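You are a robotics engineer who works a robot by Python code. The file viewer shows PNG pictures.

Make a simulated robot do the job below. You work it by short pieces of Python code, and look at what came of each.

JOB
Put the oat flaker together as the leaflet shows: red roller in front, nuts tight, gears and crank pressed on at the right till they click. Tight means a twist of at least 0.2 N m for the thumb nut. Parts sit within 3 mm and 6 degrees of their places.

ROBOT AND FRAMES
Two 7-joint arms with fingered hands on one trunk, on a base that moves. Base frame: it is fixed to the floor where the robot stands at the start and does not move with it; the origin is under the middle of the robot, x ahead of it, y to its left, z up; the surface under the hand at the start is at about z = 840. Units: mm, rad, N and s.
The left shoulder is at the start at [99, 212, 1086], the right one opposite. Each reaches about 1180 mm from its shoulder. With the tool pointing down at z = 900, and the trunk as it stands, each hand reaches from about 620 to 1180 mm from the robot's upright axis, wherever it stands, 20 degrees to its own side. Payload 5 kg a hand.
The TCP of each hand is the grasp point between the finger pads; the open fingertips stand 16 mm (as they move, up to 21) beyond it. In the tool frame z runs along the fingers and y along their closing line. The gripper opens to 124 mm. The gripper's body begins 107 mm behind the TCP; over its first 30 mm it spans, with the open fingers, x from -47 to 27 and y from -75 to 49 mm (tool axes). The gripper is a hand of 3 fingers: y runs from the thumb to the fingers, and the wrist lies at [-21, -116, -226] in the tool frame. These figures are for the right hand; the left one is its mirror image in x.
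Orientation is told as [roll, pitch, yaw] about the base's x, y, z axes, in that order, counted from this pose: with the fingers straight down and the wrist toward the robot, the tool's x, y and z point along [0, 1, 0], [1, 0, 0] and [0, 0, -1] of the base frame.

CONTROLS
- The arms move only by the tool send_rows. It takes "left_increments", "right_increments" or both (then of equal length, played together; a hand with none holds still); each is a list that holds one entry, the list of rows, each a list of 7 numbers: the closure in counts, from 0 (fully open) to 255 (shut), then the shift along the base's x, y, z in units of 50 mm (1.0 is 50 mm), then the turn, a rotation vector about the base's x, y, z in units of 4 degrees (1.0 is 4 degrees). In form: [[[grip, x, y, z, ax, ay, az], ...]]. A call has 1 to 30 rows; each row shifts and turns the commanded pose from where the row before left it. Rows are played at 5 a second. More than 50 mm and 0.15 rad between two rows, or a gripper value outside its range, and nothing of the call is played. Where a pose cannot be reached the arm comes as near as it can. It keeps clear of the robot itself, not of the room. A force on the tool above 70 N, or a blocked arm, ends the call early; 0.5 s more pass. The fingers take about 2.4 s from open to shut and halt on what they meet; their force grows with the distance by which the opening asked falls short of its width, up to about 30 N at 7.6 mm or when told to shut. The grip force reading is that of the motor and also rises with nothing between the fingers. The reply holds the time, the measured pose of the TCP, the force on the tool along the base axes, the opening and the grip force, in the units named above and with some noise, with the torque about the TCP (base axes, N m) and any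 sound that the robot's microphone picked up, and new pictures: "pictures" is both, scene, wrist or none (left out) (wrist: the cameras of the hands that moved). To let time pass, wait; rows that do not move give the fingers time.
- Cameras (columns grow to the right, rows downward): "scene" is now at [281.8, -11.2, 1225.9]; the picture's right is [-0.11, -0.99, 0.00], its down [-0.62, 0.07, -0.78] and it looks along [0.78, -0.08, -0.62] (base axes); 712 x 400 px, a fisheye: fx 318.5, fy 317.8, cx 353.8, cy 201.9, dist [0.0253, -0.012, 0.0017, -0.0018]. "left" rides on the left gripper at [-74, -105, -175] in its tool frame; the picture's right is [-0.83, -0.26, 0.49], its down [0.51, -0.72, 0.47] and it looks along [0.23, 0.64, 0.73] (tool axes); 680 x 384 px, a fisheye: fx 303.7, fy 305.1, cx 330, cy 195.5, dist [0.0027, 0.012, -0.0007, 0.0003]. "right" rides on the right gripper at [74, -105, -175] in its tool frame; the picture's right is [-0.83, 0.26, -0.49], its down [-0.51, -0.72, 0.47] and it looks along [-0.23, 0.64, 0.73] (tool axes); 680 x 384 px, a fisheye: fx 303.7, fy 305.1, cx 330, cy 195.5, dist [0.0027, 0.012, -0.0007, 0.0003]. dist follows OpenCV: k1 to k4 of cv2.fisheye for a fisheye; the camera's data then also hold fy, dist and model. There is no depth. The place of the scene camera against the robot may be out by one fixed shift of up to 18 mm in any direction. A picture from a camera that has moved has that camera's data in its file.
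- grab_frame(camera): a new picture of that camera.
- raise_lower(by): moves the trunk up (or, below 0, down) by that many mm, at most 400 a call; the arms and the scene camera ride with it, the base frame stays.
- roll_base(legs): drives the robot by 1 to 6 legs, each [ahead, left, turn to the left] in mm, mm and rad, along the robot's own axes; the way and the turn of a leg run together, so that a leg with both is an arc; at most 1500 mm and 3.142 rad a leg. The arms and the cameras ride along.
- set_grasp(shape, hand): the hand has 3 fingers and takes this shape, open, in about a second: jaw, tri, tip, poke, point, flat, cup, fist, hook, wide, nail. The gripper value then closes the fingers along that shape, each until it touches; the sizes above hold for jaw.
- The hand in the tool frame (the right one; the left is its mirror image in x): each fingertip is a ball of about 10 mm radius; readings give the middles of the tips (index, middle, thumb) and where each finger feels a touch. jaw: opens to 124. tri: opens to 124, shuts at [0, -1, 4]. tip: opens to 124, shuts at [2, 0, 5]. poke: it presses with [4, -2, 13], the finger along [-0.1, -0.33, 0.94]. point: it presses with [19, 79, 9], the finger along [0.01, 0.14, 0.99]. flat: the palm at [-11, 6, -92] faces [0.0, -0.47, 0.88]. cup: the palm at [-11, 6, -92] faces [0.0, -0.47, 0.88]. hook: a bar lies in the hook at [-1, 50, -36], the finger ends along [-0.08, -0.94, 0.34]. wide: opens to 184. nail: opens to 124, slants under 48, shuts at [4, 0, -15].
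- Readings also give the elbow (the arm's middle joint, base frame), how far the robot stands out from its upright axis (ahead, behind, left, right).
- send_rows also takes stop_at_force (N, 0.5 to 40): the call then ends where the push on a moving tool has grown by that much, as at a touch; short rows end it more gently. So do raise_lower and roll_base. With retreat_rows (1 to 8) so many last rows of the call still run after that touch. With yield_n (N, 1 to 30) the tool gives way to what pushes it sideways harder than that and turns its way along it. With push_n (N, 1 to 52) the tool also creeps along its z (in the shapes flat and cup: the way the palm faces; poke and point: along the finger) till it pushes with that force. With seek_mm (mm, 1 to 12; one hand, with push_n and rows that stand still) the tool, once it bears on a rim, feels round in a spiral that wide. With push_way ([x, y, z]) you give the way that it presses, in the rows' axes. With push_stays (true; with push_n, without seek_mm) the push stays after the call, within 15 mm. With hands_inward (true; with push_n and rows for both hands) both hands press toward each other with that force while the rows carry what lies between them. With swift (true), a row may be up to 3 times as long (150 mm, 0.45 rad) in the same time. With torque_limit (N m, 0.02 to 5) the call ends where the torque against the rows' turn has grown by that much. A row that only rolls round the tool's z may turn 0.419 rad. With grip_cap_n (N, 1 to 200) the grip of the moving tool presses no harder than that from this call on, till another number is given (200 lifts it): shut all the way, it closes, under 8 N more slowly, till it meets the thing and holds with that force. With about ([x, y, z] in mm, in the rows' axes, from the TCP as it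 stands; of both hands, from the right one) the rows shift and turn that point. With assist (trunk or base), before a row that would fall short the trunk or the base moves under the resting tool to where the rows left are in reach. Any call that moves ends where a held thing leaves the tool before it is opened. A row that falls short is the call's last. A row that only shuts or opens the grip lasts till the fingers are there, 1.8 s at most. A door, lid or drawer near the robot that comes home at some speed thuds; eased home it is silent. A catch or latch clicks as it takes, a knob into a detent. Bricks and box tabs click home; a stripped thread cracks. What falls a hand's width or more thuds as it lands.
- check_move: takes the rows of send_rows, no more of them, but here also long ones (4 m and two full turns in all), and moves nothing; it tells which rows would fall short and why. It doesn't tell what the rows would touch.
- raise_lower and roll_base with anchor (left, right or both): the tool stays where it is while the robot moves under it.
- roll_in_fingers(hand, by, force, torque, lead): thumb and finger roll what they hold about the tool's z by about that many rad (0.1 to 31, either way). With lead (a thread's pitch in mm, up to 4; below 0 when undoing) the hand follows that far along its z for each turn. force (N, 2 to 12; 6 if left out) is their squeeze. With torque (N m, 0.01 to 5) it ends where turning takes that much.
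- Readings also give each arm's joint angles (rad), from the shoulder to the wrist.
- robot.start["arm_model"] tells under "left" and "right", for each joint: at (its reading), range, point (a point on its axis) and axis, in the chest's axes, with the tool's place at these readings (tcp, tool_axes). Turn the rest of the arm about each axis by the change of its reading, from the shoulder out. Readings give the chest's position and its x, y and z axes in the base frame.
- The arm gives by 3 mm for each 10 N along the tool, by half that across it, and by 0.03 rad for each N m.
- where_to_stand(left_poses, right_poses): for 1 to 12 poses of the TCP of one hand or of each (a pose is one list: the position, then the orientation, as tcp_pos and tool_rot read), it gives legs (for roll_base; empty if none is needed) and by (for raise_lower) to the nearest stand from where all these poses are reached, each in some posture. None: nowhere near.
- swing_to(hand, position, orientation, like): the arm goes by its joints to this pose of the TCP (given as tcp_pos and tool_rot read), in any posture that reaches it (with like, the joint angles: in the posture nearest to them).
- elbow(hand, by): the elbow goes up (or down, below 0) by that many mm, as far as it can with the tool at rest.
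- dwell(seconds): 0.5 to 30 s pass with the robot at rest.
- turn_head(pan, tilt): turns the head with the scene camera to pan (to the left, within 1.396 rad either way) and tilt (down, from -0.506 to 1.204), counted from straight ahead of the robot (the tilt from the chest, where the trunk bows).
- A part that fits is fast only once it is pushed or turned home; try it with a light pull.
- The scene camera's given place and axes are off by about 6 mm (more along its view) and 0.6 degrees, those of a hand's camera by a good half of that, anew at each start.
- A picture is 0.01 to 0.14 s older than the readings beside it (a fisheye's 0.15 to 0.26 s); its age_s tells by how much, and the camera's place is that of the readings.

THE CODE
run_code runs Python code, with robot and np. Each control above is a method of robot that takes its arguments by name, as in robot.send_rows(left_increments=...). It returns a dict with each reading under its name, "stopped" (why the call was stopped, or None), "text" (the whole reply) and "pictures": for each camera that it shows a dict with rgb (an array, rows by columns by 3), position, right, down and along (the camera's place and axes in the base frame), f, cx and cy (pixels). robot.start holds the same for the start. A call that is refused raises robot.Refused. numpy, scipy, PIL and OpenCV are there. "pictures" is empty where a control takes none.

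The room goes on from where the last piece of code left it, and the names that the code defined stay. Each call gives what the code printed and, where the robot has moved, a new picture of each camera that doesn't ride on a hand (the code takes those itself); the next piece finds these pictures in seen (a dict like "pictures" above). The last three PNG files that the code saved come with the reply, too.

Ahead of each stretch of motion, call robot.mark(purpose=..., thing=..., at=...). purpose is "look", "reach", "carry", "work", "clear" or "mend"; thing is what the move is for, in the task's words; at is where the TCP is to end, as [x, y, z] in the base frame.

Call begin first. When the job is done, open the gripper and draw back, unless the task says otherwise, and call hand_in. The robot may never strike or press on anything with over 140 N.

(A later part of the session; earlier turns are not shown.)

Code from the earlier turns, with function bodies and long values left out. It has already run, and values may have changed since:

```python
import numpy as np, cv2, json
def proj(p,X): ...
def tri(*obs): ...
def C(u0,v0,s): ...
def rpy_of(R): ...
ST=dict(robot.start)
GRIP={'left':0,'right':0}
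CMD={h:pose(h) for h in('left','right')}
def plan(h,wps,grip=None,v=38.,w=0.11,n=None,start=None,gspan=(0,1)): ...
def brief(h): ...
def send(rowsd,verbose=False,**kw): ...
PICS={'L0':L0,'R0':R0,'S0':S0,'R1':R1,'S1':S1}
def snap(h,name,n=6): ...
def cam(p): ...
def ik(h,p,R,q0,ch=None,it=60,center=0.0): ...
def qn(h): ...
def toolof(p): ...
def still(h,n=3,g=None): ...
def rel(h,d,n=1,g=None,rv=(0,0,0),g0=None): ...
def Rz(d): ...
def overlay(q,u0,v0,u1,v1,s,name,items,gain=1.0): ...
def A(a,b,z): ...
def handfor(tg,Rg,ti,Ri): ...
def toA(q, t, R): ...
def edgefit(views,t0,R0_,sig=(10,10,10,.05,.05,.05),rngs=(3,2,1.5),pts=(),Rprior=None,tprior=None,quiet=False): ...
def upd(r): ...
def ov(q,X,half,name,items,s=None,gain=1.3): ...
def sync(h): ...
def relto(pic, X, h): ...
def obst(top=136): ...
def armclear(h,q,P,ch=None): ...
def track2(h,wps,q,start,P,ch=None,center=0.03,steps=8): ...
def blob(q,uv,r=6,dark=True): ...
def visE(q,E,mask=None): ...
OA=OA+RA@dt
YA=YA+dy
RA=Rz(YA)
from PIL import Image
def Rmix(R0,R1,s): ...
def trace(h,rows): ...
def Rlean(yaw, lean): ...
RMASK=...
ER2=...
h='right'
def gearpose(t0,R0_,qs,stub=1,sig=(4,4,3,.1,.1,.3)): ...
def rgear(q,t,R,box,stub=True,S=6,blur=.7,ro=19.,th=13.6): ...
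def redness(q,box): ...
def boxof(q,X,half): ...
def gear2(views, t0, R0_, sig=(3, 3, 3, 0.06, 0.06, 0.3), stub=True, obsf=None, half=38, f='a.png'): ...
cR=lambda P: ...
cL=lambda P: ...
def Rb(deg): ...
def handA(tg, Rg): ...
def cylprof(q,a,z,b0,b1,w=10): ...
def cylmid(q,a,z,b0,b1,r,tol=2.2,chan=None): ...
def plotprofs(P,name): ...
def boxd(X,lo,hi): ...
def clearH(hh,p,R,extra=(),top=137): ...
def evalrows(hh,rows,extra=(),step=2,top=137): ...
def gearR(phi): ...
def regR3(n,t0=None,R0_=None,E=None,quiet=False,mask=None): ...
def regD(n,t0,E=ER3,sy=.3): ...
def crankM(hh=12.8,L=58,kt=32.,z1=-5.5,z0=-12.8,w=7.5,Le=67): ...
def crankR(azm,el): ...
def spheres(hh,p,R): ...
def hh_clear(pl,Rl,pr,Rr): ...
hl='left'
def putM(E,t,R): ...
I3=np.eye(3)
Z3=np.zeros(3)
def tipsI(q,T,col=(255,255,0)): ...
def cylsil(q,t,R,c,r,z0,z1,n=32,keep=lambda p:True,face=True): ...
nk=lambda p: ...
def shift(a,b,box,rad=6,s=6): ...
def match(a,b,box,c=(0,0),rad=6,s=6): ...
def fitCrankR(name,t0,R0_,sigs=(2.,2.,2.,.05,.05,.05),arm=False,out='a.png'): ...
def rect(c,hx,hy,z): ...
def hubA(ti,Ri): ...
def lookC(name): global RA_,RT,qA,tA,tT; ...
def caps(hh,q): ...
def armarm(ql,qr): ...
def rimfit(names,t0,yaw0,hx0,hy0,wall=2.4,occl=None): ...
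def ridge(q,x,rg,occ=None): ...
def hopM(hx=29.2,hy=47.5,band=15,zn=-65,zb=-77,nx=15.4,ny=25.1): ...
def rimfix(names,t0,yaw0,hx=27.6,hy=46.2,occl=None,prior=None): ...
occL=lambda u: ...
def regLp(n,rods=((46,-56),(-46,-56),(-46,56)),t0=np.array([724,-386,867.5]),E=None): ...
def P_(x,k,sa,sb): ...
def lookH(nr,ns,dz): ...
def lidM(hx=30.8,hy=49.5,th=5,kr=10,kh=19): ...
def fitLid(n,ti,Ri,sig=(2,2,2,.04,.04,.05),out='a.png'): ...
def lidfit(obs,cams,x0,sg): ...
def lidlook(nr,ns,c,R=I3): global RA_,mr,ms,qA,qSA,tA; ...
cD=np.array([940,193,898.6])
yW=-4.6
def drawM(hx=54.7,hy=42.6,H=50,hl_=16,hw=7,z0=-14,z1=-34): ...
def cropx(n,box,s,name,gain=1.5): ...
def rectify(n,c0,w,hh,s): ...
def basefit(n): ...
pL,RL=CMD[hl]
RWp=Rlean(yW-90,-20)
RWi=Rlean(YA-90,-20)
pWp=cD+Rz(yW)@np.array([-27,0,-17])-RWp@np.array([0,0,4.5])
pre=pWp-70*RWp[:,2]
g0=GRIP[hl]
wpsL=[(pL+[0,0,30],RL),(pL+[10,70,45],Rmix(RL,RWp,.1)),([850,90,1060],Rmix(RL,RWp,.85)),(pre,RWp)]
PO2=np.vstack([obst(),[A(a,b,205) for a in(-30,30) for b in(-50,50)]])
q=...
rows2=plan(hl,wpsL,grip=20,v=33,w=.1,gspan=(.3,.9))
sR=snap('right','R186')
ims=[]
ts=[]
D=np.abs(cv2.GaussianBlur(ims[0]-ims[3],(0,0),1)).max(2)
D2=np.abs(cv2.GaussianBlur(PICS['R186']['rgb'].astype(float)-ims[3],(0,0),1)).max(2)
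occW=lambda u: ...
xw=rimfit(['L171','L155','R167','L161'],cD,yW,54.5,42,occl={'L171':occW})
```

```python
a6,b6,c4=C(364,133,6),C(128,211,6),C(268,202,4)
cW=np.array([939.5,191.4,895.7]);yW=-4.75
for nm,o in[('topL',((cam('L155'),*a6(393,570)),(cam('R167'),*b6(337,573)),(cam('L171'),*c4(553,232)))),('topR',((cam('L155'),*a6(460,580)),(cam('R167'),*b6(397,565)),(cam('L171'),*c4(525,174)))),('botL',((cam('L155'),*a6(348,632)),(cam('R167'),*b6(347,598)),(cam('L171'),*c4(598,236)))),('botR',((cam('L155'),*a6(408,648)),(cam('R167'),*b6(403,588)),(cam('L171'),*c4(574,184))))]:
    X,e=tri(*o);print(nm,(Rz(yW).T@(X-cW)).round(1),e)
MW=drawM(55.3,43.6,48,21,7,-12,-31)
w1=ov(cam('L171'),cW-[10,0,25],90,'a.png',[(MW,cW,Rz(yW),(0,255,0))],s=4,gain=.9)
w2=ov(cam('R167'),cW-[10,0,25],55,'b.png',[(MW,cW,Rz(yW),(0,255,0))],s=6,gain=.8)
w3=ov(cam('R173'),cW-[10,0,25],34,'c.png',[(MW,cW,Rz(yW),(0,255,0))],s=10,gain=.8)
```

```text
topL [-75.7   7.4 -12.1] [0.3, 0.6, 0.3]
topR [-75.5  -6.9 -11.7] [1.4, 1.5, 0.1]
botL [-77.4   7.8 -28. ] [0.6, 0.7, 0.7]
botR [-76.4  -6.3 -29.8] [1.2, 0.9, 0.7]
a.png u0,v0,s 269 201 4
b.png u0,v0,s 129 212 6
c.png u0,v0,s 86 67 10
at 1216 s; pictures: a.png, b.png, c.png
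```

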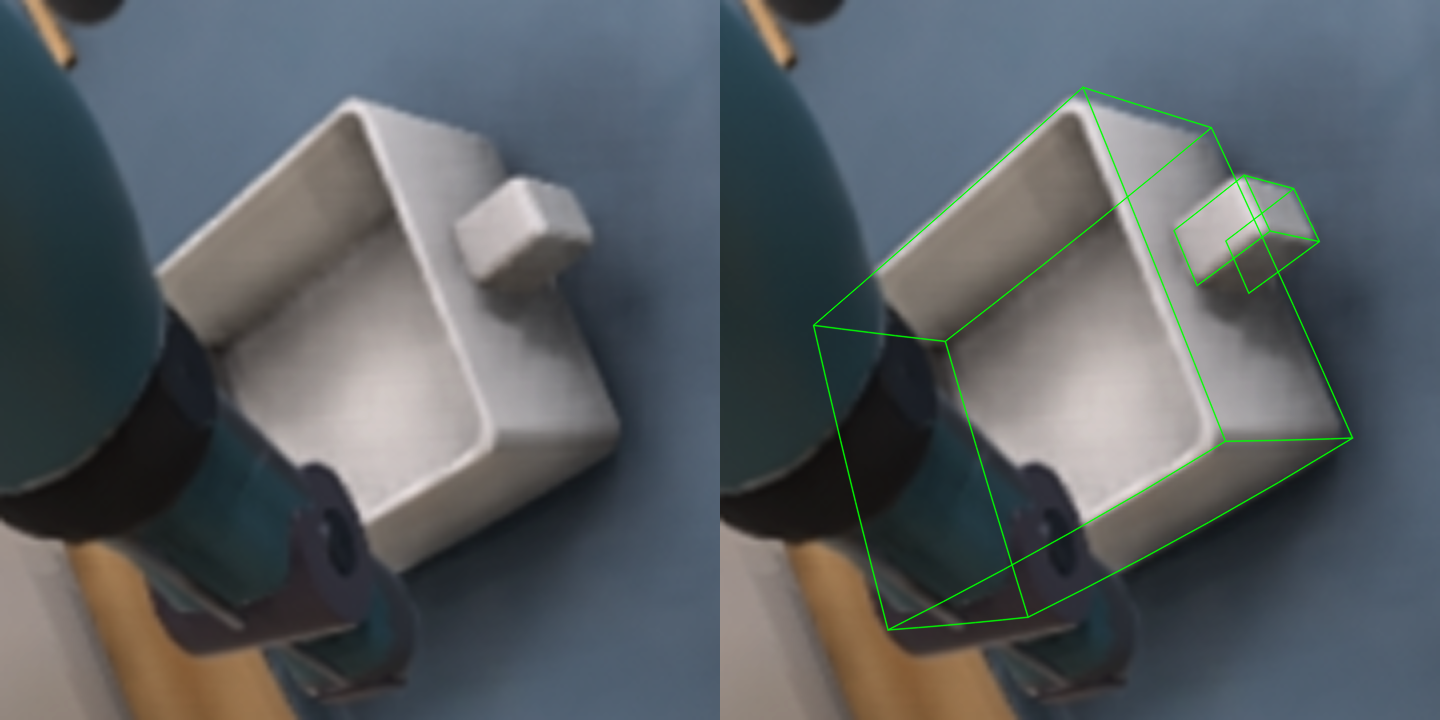

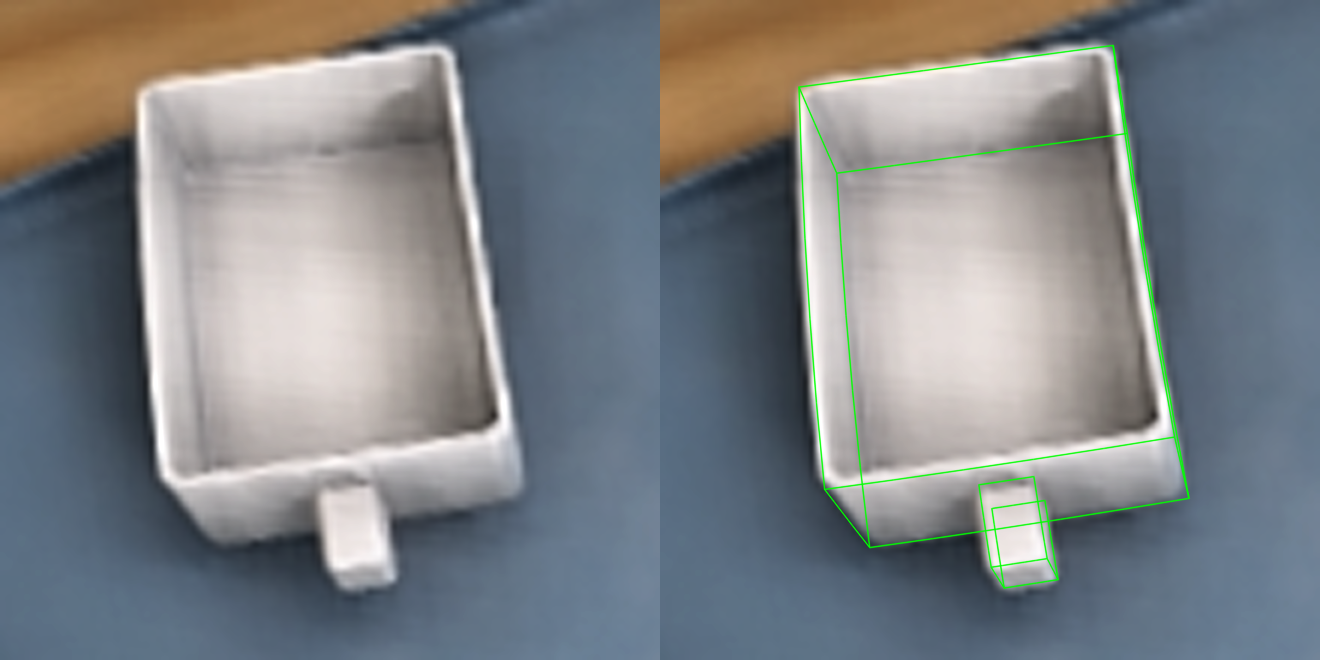

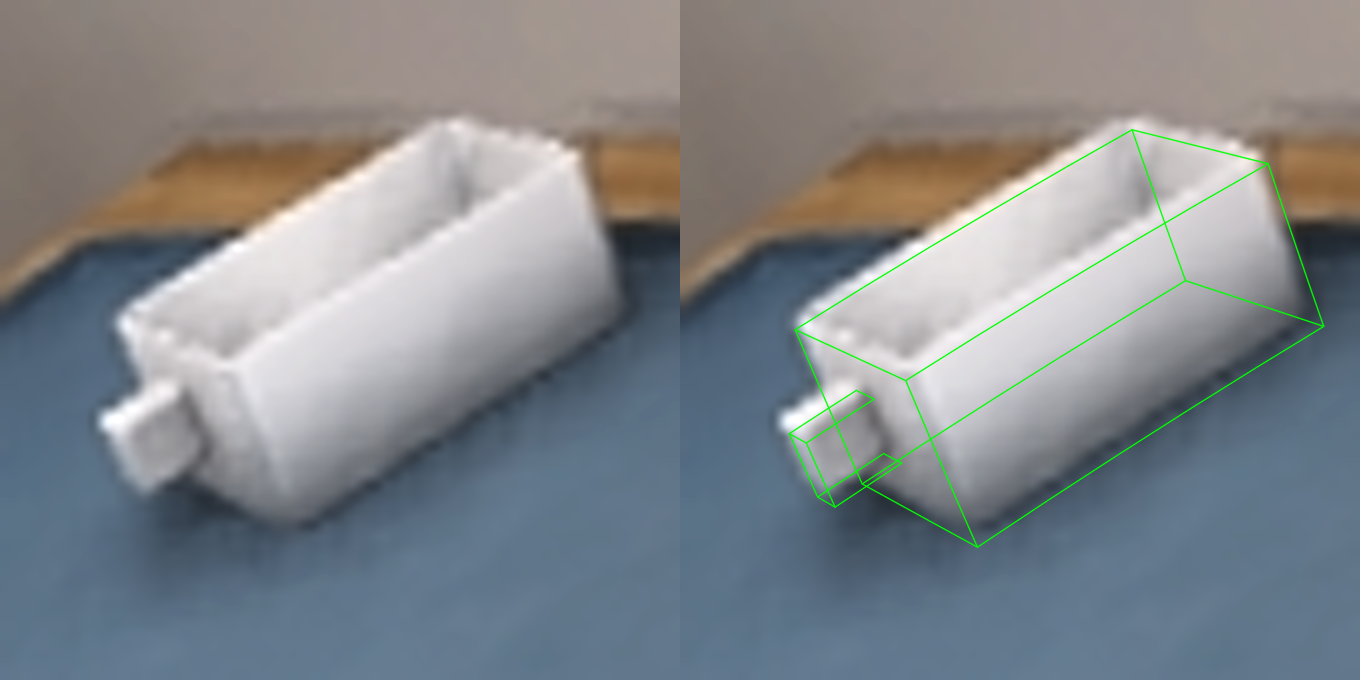

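```python
CMD[hl]=sync(hl)
RWp=Rlean(yW-90,-20)
xl=rimfix(['L171'],cW,yW,54,42.3,occl=[occW],prior=[3,3,1.,1]);
pWp=relto(PICS['L171'],xl[:3]+Rz(yW)@np.array([-28,0,-16.5]),hl)-RWp@np.array([0,-1.5,4.5]);print(pWp)
robot.mark(purpose='reach',thing='drawer',at=pWp.round().tolist())
r=send({hl:plan(hl,[(pWp-45*RWp[:,2],RWp),(pWp,RWp)],grip=28,v=13,gspan=(.4,1))})
sL=snap('left','L172');sS=snap('scene','S46');q1,q2=cam('L172'),cam('S46')
occW2=lambda u:u[0]<315 or (u[0]<375 and u[1]>290)
xl=rimfix(['L172'],cW,yW,54,42.3,occl=[occW2],prior=[3,3,1.,1])
tl,Rtl=toolof(sL);T=[tl+Rtl@np.array(x) for x in ST['left_fingertips']];print([np.round(Rz(xl[3]).T@(x-xl[:3]),1) for x in T])
w1=ov(q1,cW-[20,0,15],95,'a.png',[(MW,xl[:3],Rz(xl[3]),(0,255,0))]+tipsI(q1,T),s=4,gain=1.1)
w1=ov(q2,cW-[20,0,15],40,'b.png',[(MW,xl[:3],Rz(xl[3]),(0,255,0))]+tipsI(q2,T),s=9,gain=1.)
```

```text
[939.93 190.86 895.71  -4.98] [31] 0.1
[910.09532383 191.62372695 883.16925668]
DEV left [0.6 0.3 2.7] 0.006
  >> ["left joints allow a turn about the tool's z of: [1.92, -3.84]"]
left: t=1220.9 pos=[910.7, 191.9, 885.9] rpy=[20.3, -0.1, -94.7] F=[0.6, 1.7, 0.8] T=[0.0, 0.02, -0.02] open=109.6 gf=0.1
[940.5  191.35 895.75  -4.85] [13] 0.11
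[array([-34.4, -65.5, -17.2]), array([-13. , -65.2,  -9. ]), array([-27.2,  63.1, -13.5])]
a.png u0,v0,s 228 168 4
b.png u0,v0,s 197 109 9
at 1221 s; pictures: scene, a.png, b.png
```

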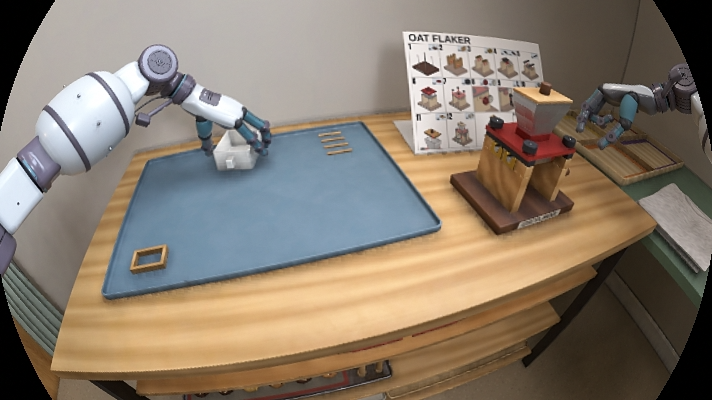

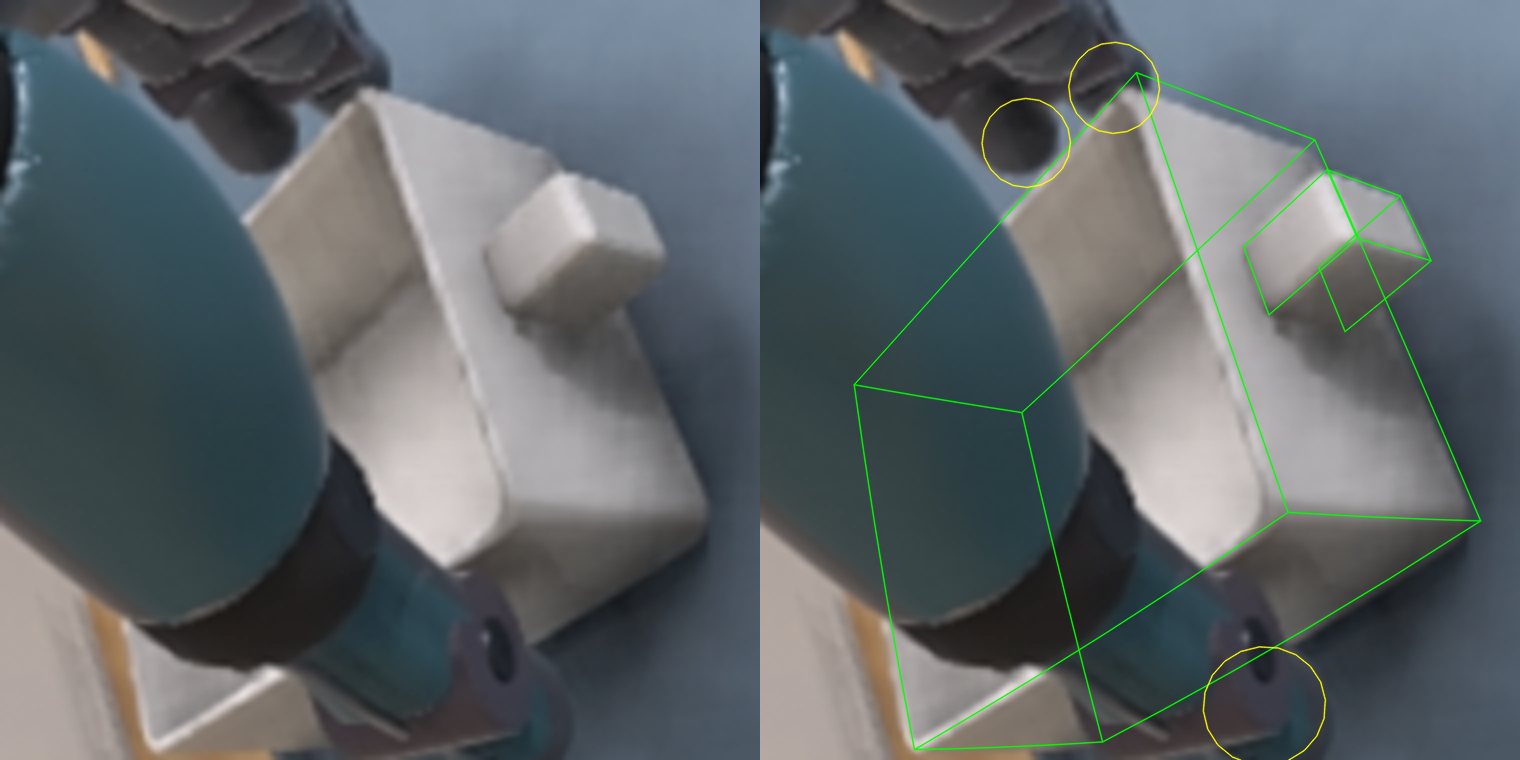

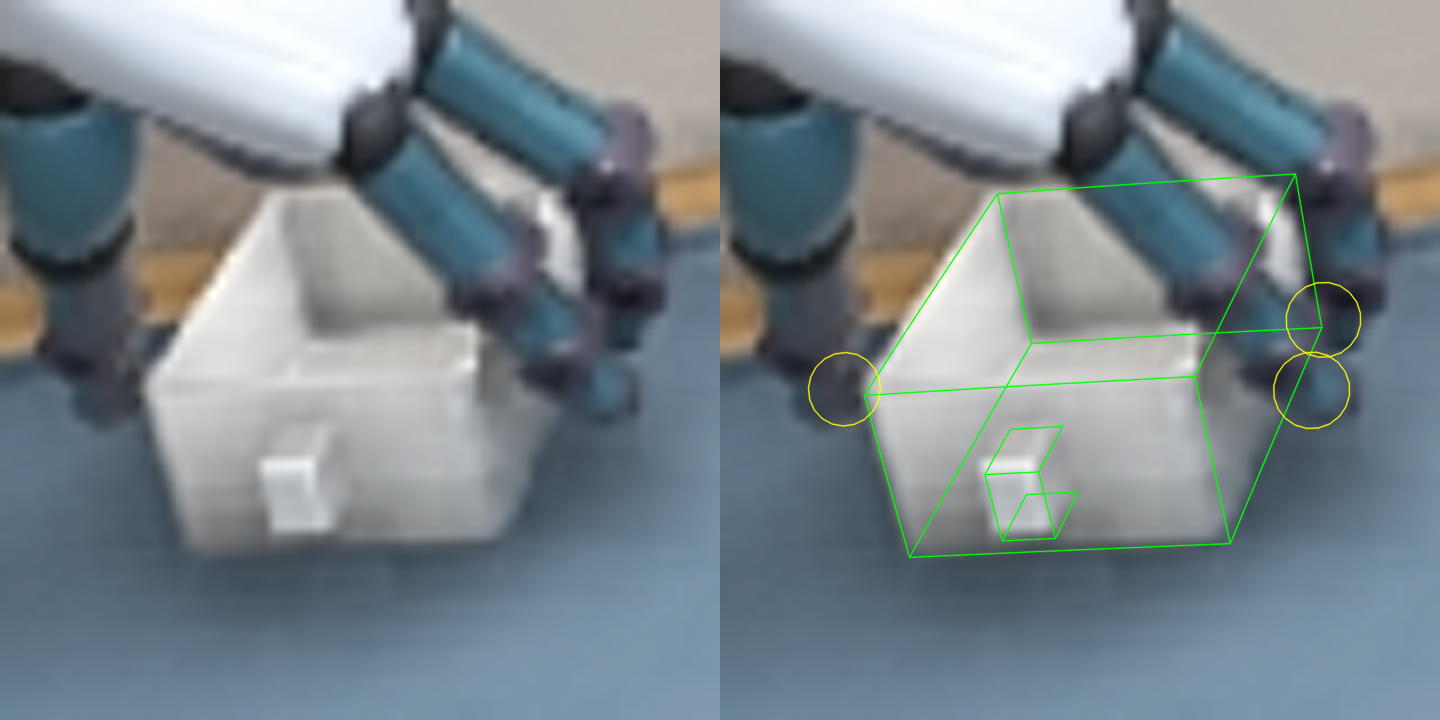

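```python
r=send({hl:rel(hl,[0,0,-2],2,g=62)+still(hl,4,g=255)},grip_cap_n=12)
print(ST['left_fingertips'],ST.get('left_touch'))
if 78<ST['left_opening']<92:
    robot.mark(purpose='carry',thing='drawer',at=A(-92,0,38).round().tolist())
    CMD[hl]=sync(hl)
    r=send({hl:plan(hl,[(CMD[hl][0]+[-8,-4,45],None)],v=12)})
    print(ST['left_fingertips'],ST.get('left_touch'))
sL=snap('left','L173');sS=snap('scene','S47');q1,q2=cam('L173'),cam('S47')
tWL=Rtl.T@(xl[:3]+[0,0,2]-tl);RWL=Rtl.T@Rz(xl[3])
def fitDraw(n,ti,Ri,sig=(2,2,2,.03,.03,.03),out='a.png'):
    q=cam(n);tt,Rt=toolof(PICS[n]);t,R=tt+Rt@ti,Rt@Ri;tp,Rp=t.copy(),R.copy()
    E=[((-48,-43.6,0),(-8,-43.6,0)),((-55.3,-39,-3),(-55.3,-39,-3.1)),((-53.5,-42,-4),(-53.5,-42,-42)),((-55.3,8,-48),(-55.3,38,-48)),((-48,43.6,-48),(-15,43.6,-48)),((-52.7,-35,0),(-52.7,35,0)),((-76.3,-7,-13),(-76.3,-7,-30)),((-76.3,-6,-31),(-76.3,6,-31)),((-58,-7,-12),(-74,-7,-12)),((-76.3,7,-13),(-76.3,7,-30))]
    t,R=edgefit([(q,E)],t,R,sig=sig,rngs=(4,2,1.5),tprior=tp,Rprior=Rp)
    ov(q,t+R@[-20,0,-15],95,out,[(MW,t,R,(0,255,0)),(E,t,R,(255,0,0))],s=4,gain=1.1)
    ti,Ri=Rt.T@(t-tt),Rt.T@R;print('drawer in tool',ti.round(1));return ti,Ri,t,R
print(tWL.round(1));tWL,RWL,t_,R_=fitDraw('L173',tWL,RWL)
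w1=ov(q2,t_-[20,0,15],40,'b.png',[(MW,t_,R_,(0,255,0))],s=9,gain=1.)
```

```text
>> ["left joints allow a turn about the tool's z of: [2.094, -3.84]"]
left: t=1222.9 pos=[910.0, 191.3, 883.3] rpy=[20.3, 0.0, -94.7] F=[-0.1, -0.5, 0.5] T=[-0.03, -0.03, -0.01] open=83.5 gf=12.2
[[-9.0, 52.3, 4.4], [15.5, 52.6, 5.5], [0.7, -50.7, 3.8]] [[-8.9, 45.4, 4.6], [16.7, 45.4, 4.5], [-0.5, -42.8, 3.8]]
  >> ["left joints allow a turn about the tool's z of: [2.094, -3.84]"]
left: t=1224.3 pos=[902.4, 187.1, 927.3] rpy=[20.3, 0.0, -94.7] F=[-0.3, -0.6, -0.3] T=[-0.01, 0.04, 0.02] open=83.4 gf=12.1
[[-9.0, 52.3, 4.4], [15.5, 52.6, 5.5], [0.7, -50.7, 3.8]] [[-9.2, 44.6, 5.2], [15.2, 45.3, 5.3], [0.4, -43.0, 4.1]]
[31.1 -0.5 -0.9]
efit t [931.7 185.9 941.9] eul [ 0.13  0.7  -4.31] sd [0.23 0.31 0.41] [0.38 0.27 0.23] n 210 med 0.19
a.png u0,v0,s 223 168 4
drawer in tool [31.5  0.3 -3.5]
b.png u0,v0,s 194 92 9
at 1224 s; pictures: scene, a.png, b.png
```

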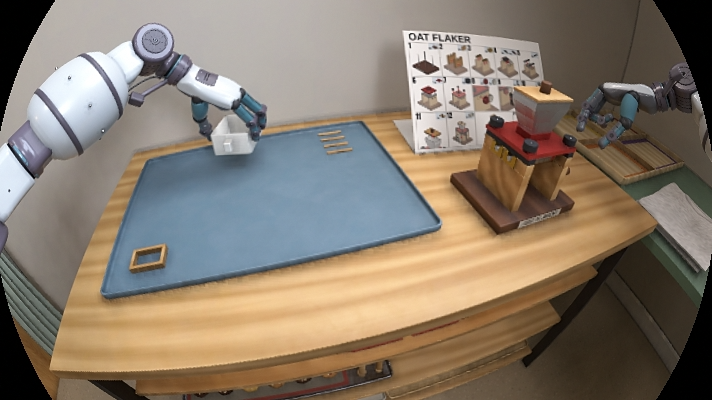

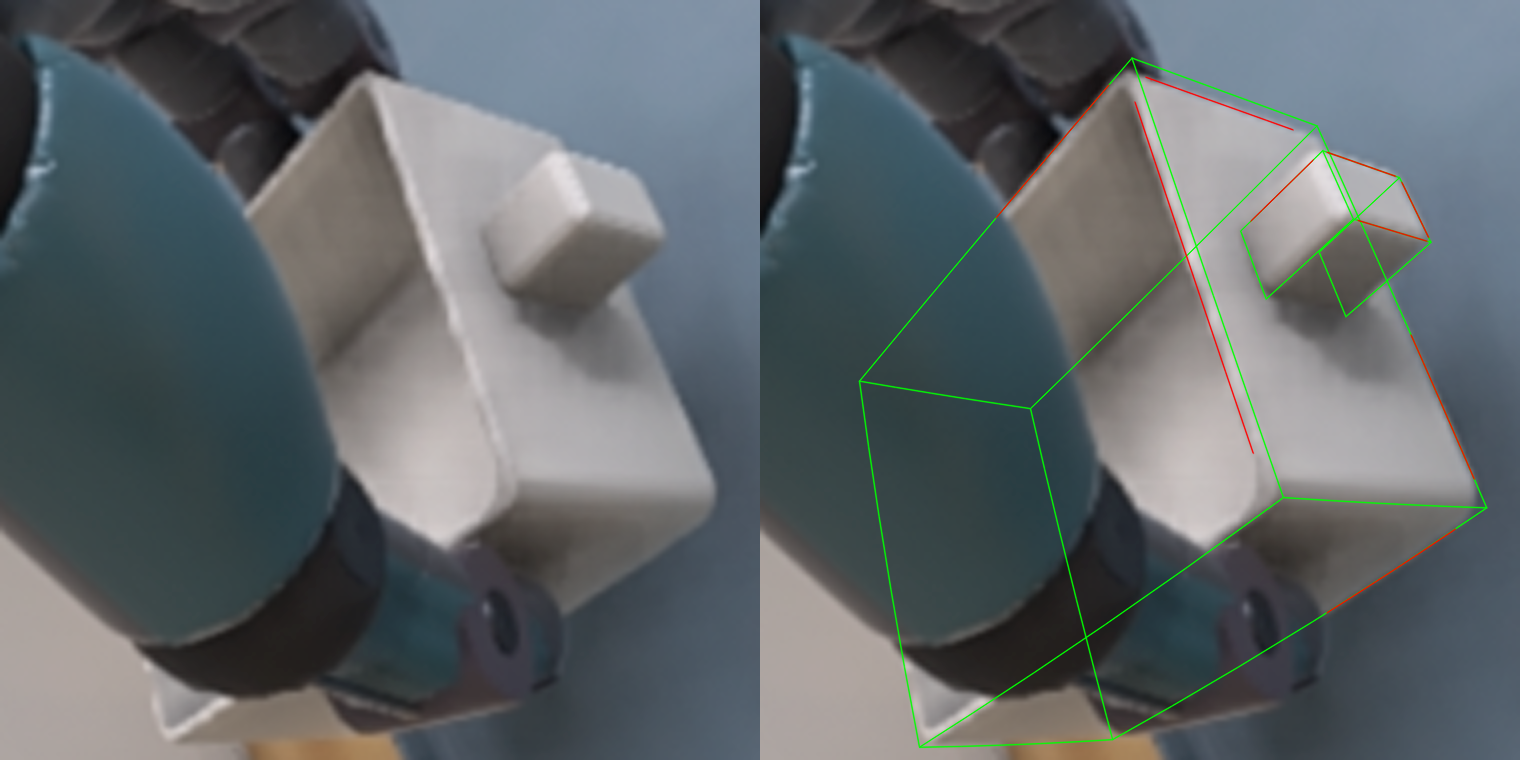

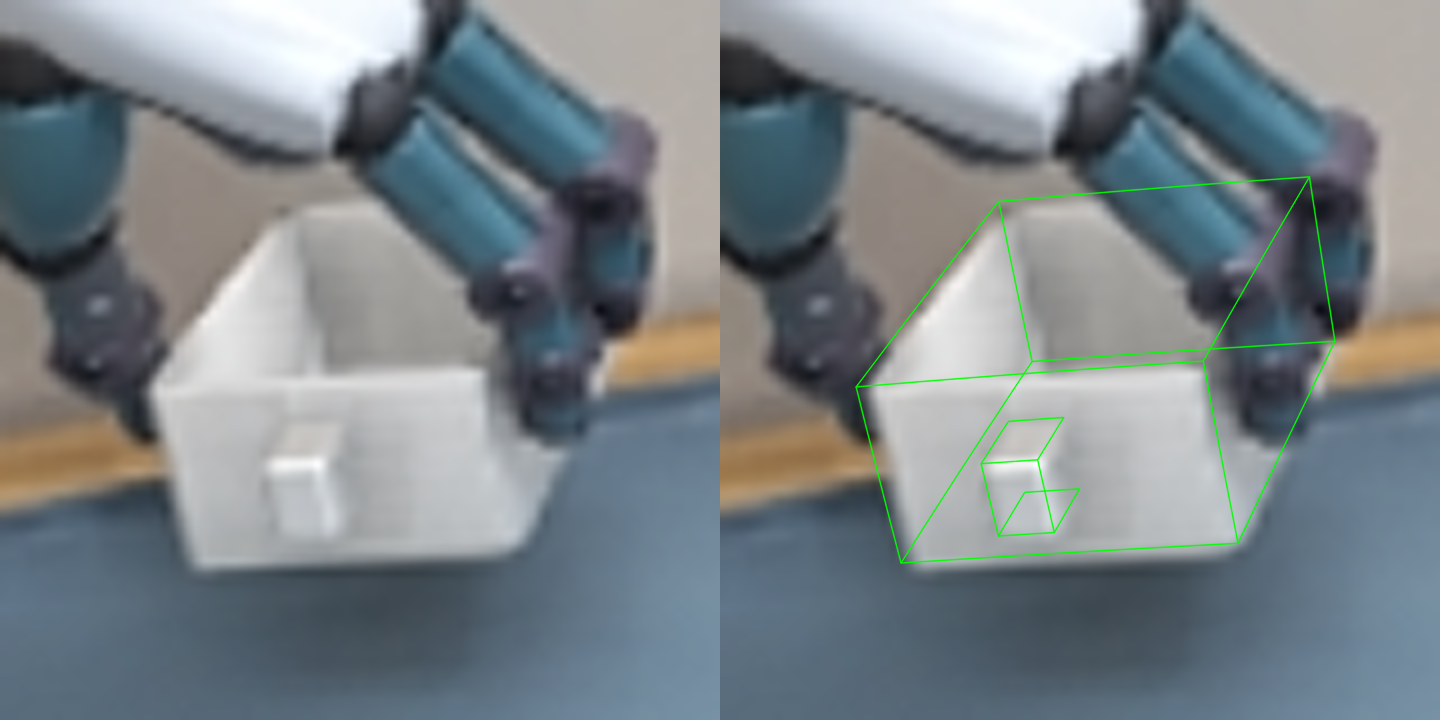

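```python
CMD[hl]=sync(hl);pL,RL=CMD[hl]
RWA=Rz(YA)
pI,RI=handfor(A(-134,0,58),RWA,tWL,RWL);print(pI.round(1),np.degrees(rpy_of(RI)).round(1))
hp=lambda a,b,z:handfor(A(a,b,z),RWA,tWL,RWL)[0]
wpsL=[(pL+[-90,-110,22],Rmix(RL,RI,.35)),(hp(-118,230,80),RI),(hp(-150,95,68),RI),(hp(-146,18,60),RI),(pI,RI)]
rowsL=plan(hl,wpsL,v=30,w=.06);print(len(rowsL))
Cn=[np.array([sx*55.3,sy*44,sz]) for sx in(-1,0,1) for sy in(-1,0,1) for sz in(0,-48)]
q=qn(hl);qr=qn(h)
for i,(p,R) in enumerate(trace(hl,rowsL)):
    X=np.array([p+R@(tWL+RWL@c) for c in Cn]);XA=(X-OA)@RA;q,e,a,el=ik(hl,p,R,q,it=8,center=.03)
    print(i,p.round(),'dr',round(boxd(XA,(-60,-69,0),(60,69,137)).min()),round(boxd(XA,(-84,-109,-25),(84,109,0)).min()),round(X[:,2].min()),'hand',clearH(hl,p,R,top=225)[0],'e',round(e,1),q[3].round(2),'hh',hh_clear(p,R,*CMD[h])[0],armarm(q,qr),'arm',round(armclear(hl,q,PO2)))
print(robot.check_move(left_increments=[rowsL[:30]])['text'])
```

```text
[ 565.8 -418.   909.1] [ 20.9  -0.  -79.3]
28
0 [898. 181. 929.] dr 457 412 895 hand 407 e 0.0 1.37 hh 675 299 arm 481
1 [886. 166. 934.] dr 439 394 899 hand 391 e 0.0 1.43 hh 657 299 arm 464
2 [868. 143. 940.] dr 413 369 905 hand 367 e 0.0 1.5 hh 632 299 arm 439
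3 [849. 120. 945.] dr 387 345 911 hand 345 e 0.0 1.58 hh 607 299 arm 416
4 [830.  98. 948.] dr 362 321 914 hand 323 e 0.0 1.65 hh 583 299 arm 393
5 [811.  76. 950.] dr 339 299 915 hand 302 e 0.0 1.71 hh 559 299 arm 371
6 [789.  55. 949.] dr 317 279 915 hand 283 e 0.0 1.78 hh 537 299 arm 350
7 [765.  34. 949.] dr 298 260 915 hand 267 e 0.0 1.85 hh 517 299 arm 332
8 [739.  15. 948.] dr 280 241 914 hand 254 e 0.0 1.92 hh 498 299 arm 317
9 [712.  -5. 947.] dr 262 226 913 hand 241 e 0.0 1.99 hh 481 299 arm 304
10 [684. -24. 946.] dr 247 209 912 hand 228 e 0.0 2.06 hh 466 299 arm 292
11 [657. -43. 944.] dr 231 195 910 hand 215 e 0.0 2.12 hh 453 299 arm 276
12 [631. -62. 942.] dr 217 182 909 hand 203 e 0.0 2.17 hh 440 299 arm 262
13 [606. -82. 941.] dr 204 169 907 hand 189 e 0.0 2.21 hh 426 299 arm 249
14 [ 584. -102.  939.] dr 189 155 905 hand 176 e 0.0 2.24 hh 412 299 arm 238
15 [ 565. -123.  937.] dr 174 139 903 hand 161 e 0.0 2.26 hh 398 279 arm 228
16 [ 551. -145.  935.] dr 156 121 901 hand 148 e 0.0 2.27 hh 382 254 arm 217
17 [ 541. -167.  933.] dr 137 102 899 hand 134 e 0.0 2.26 hh 365 234 arm 205
18 [ 537. -192.  931.] dr 115 81 897 hand 118 e 0.0 2.23 hh 345 219 arm 190
19 [ 535. -219.  929.] dr 89 57 895 hand 104 e 0.0 2.19 hh 322 210 arm 174
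20 [ 534. -249.  926.] dr 62 33 893 hand 93 e 0.0 2.14 hh 297 202 arm 159
21 [ 532. -279.  924.] dr 38 25 890 hand 90 e 0.0 2.08 hh 272 194 arm 146
22 [ 532. -310.  921.] dr 31 23 887 hand 93 e 0.0 2.02 hh 248 187 arm 137
23 [ 532. -340.  918.] dr 36 23 884 hand 95 e 0.0 1.96 hh 226 181 arm 132
24 [ 538. -370.  915.] dr 37 20 881 hand 94 e 0.0 1.88 hh 201 180 arm 127
25 [ 548. -397.  912.] dr 32 15 878 hand 88 e 0.0 1.8 hh 176 184 arm 123
26 [ 559. -413.  910.] dr 24 11 876 hand 80 e 0.0 1.75 hh 158 192 arm 118
27 [ 566. -418.  909.] dr 19 10 876 hand 75 e 0.0 1.72 hh 150 197 arm 114
every row is in reach
left fingertips at the last pose, as now bent (base frame): [[568.0, -470.0, 902.0], [591.0, -466.0, 910.0], [557.0, -368.0, 906.0]]
at 1224 s; pictures: scene
```

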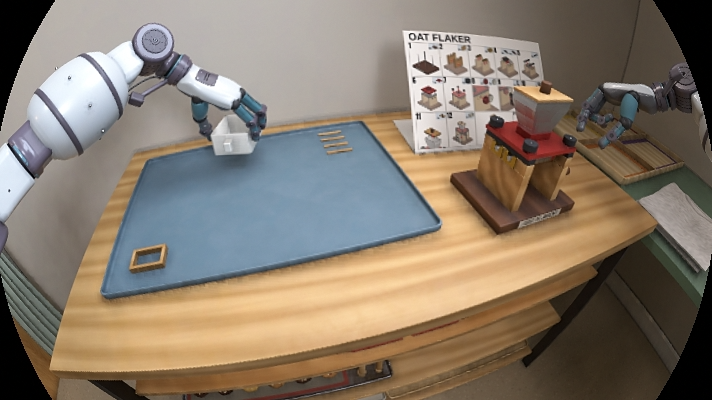

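```python
r=send({hl:rowsL})
print(ST['left_fingertips'],ST.get('left_touch'))
sL=snap('left','L174');sS=snap('scene','S48');sR=snap('right','R187')
Image.fromarray(sR['rgb']).resize((1360,768)).save('a.png');Image.fromarray(sL['rgb']).resize((1360,768)).save('b.png')
tWL2,RWL2,t_,R_=fitDraw('L174',tWL,RWL,out='c.png');print(((t_-OA)@RA).round(1))
```

```text
>> ["left joints allow a turn about the tool's z of: [1.571, -1.396]"]
left: t=1230.4 pos=[565.2, -417.7, 910.8] rpy=[20.7, 0.2, -79.5] F=[-0.4, -0.1, 0.3] T=[-0.03, 0.02, 0.01] open=81.0 gf=12.1
[[-8.1, 50.3, 4.3], [15.2, 51.0, 5.3], [-0.2, -51.5, 2.9]] [[-8.1, 43.3, 5.3], [14.9, 44.0, 5.7], [-0.2, -44.5, 2.9]]
efit t [ 594.5 -412.1  925.1] eul [ 1.13  0.38 12.15] sd [0.28 0.24 0.43] [0.42 0.25 0.32] n 209 med 0.12
c.png u0,v0,s 223 168 4
drawer in tool [31.6 -0.4 -4. ]
[-133.     0.8   59.5]
at 1230 s; pictures: scene, a.png, b.png, c.png
```

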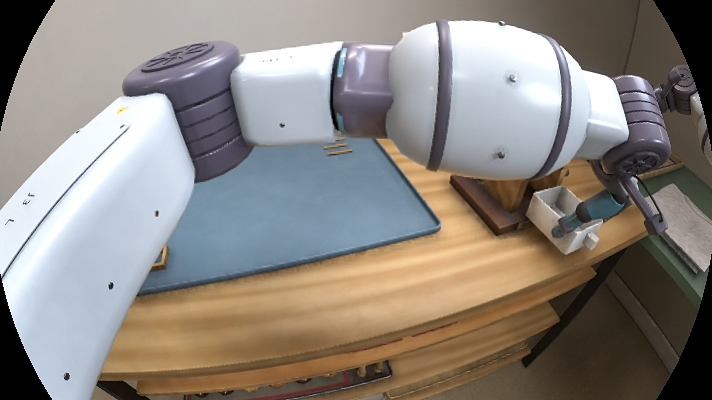

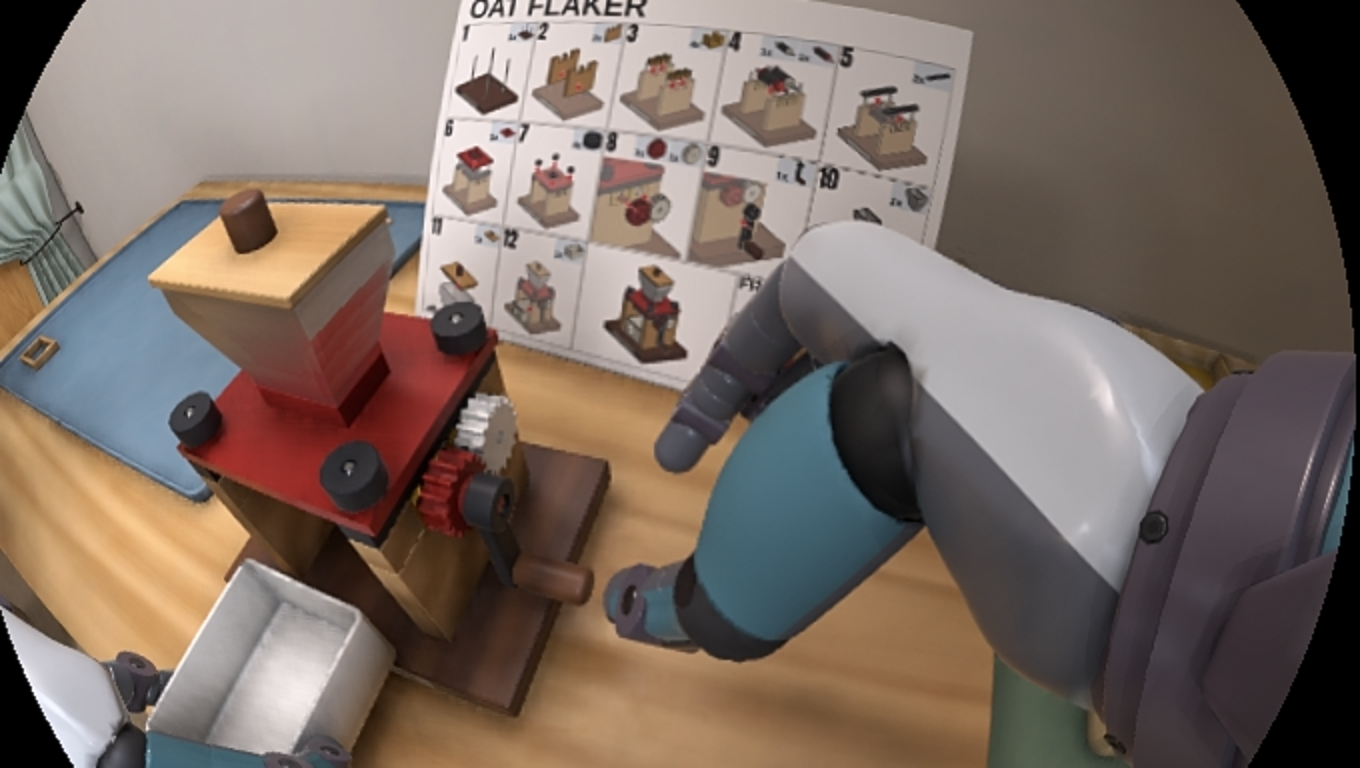

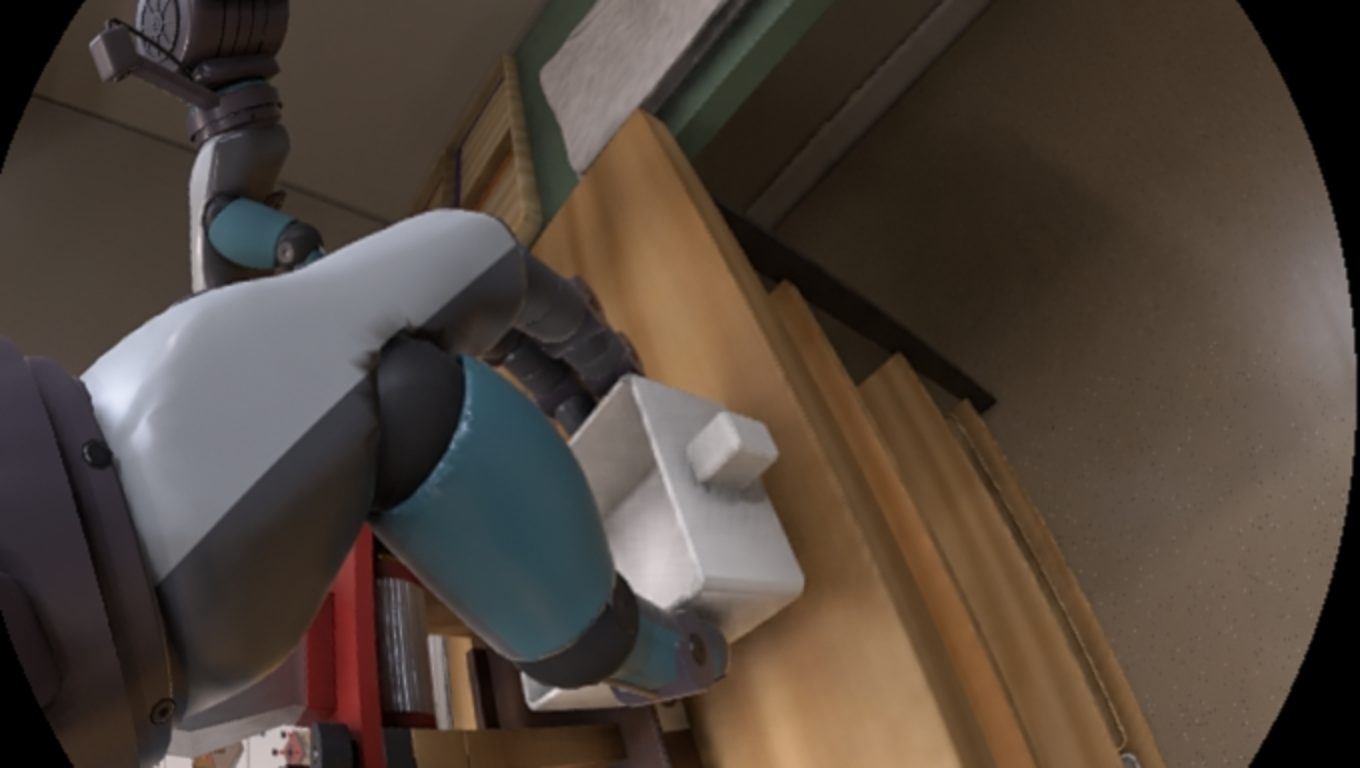

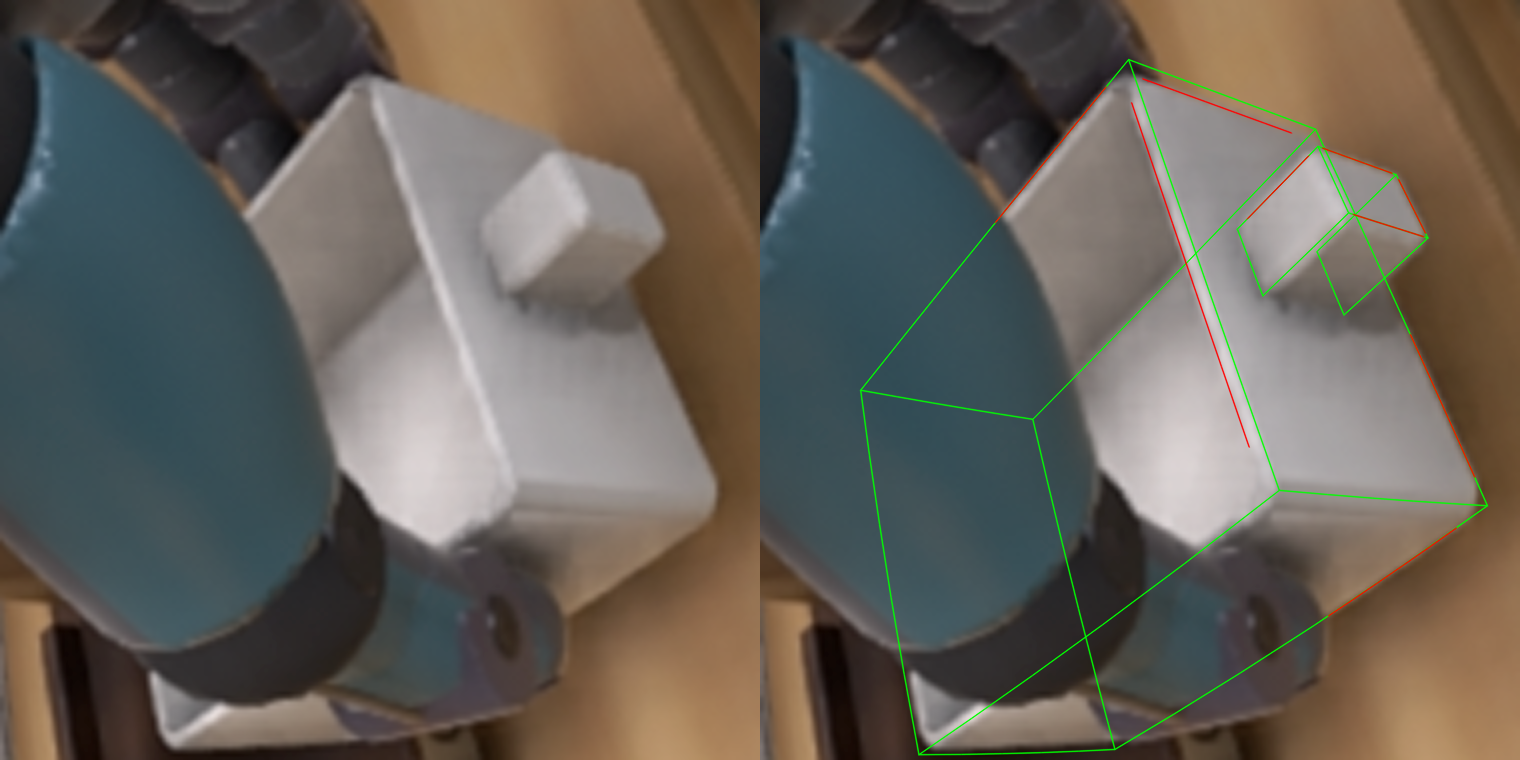

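```python
ERs=[e for e in ER2];print(np.round(np.array(ER2),1).tolist())
EB=[((-83.7,-106,0),(-83.7,-66,0)),((-80,-108.7,0),(-25,-108.7,0)),((30,-108.7,0),(80,-108.7,0))]+[e for e in ER2 if not(e[0][2]<60 and e[0][1]>0)]
def regR4(n):
    qq=cam(n);t0=np.array([724.2,-386.5,865.7]);q=toA(qq,t0,RA);pts=[]
    for a,b in((46,-56),(-46,-56),(-46,56)):
        uv=blob(q,blob(q,proj(q,[a,b,136.3]),5,False),3,False);pts.append((qq,(a,b,136.3),uv))
    t,R=edgefit([(qq,visE(q,EB,RMASK))],t0,RA,sig=(4,4,4,.005,.005,.008),rngs=(4,2.5,1.5),pts=pts*2);return toA(qq,t,R)
qA=regR4('R187')
walls=[((-60,b,0),(-60,b,105)) for b in(-65,-47,47,65)]+[((-60,b,0),(60,b,0)) for b in(-47,47)]+rect((0,0),83.7,108.7,0)+rect((0,0),59.8,68.3,119.7)
qLA=toA(cam('L174'),OA,RA);qSA=toA(cam('S48'),OA,RA)
cA=(t_-OA)@RA;RcA=RA.T@R_
ov(qA,np.array([-90,0,40.]),75,'a.png',[(MW,cA,RcA,(0,255,0)),(walls,Z3,I3,(0,255,255))],s=5,gain=1.5)
overlay(qLA,160,290,400,384,6,'b.png',[(MW,cA,RcA,(0,255,0)),(walls,Z3,I3,(0,255,255))],1.8)
ov(qSA,np.array([-110,0,30.]),50,'c.png',[(MW,cA,RcA,(0,255,0)),(walls,Z3,I3,(0,255,255))],s=7,gain=1.3)
print(qLA['position'].round())
```

```text
[[[-55.0, -68.3, 111.7], [55.0, -68.3, 111.7]], [[-30.0, -68.3, 119.7], [30.0, -68.3, 119.7]], [[-59.8, -64.0, 111.7], [-59.8, -45.0, 111.7]], [[-59.8, -35.0, 119.7], [-59.8, 35.0, 119.7]], [[-60.0, -65.0, 45.0], [-60.0, -65.0, 96.0]], [[-60.0, -47.0, 3.0], [-60.0, -47.0, 90.0]], [[-60.0, 47.0, 3.0], [-60.0, 47.0, 70.0]], [[-60.0, 65.0, 3.0], [-60.0, 65.0, 70.0]], [[83.7, -105.0, 0.0], [83.7, -72.0, 0.0]], [[10.0, -108.7, 0.0], [80.0, -108.7, 0.0]], [[-80.0, 108.7, 0.0], [-45.0, 108.7, 0.0]], [[-83.7, 55.0, 0.0], [-83.7, 105.0, 0.0]], [[60.0, -65.0, 5.0], [60.0, -65.0, 80.0]]]
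efit t [ 723.5 -387.3  866.4] eul [-0.3  -0.12 11.57] sd [0.37 0.29 0.58] [0.12 0.13 0.13] n 329 med 0.14
a.png u0,v0,s 76 234 5
c.png u0,v0,s 505 161 7
[-290.  107.  180.]
at 1230 s; pictures: a.png, b.png, c.png
```

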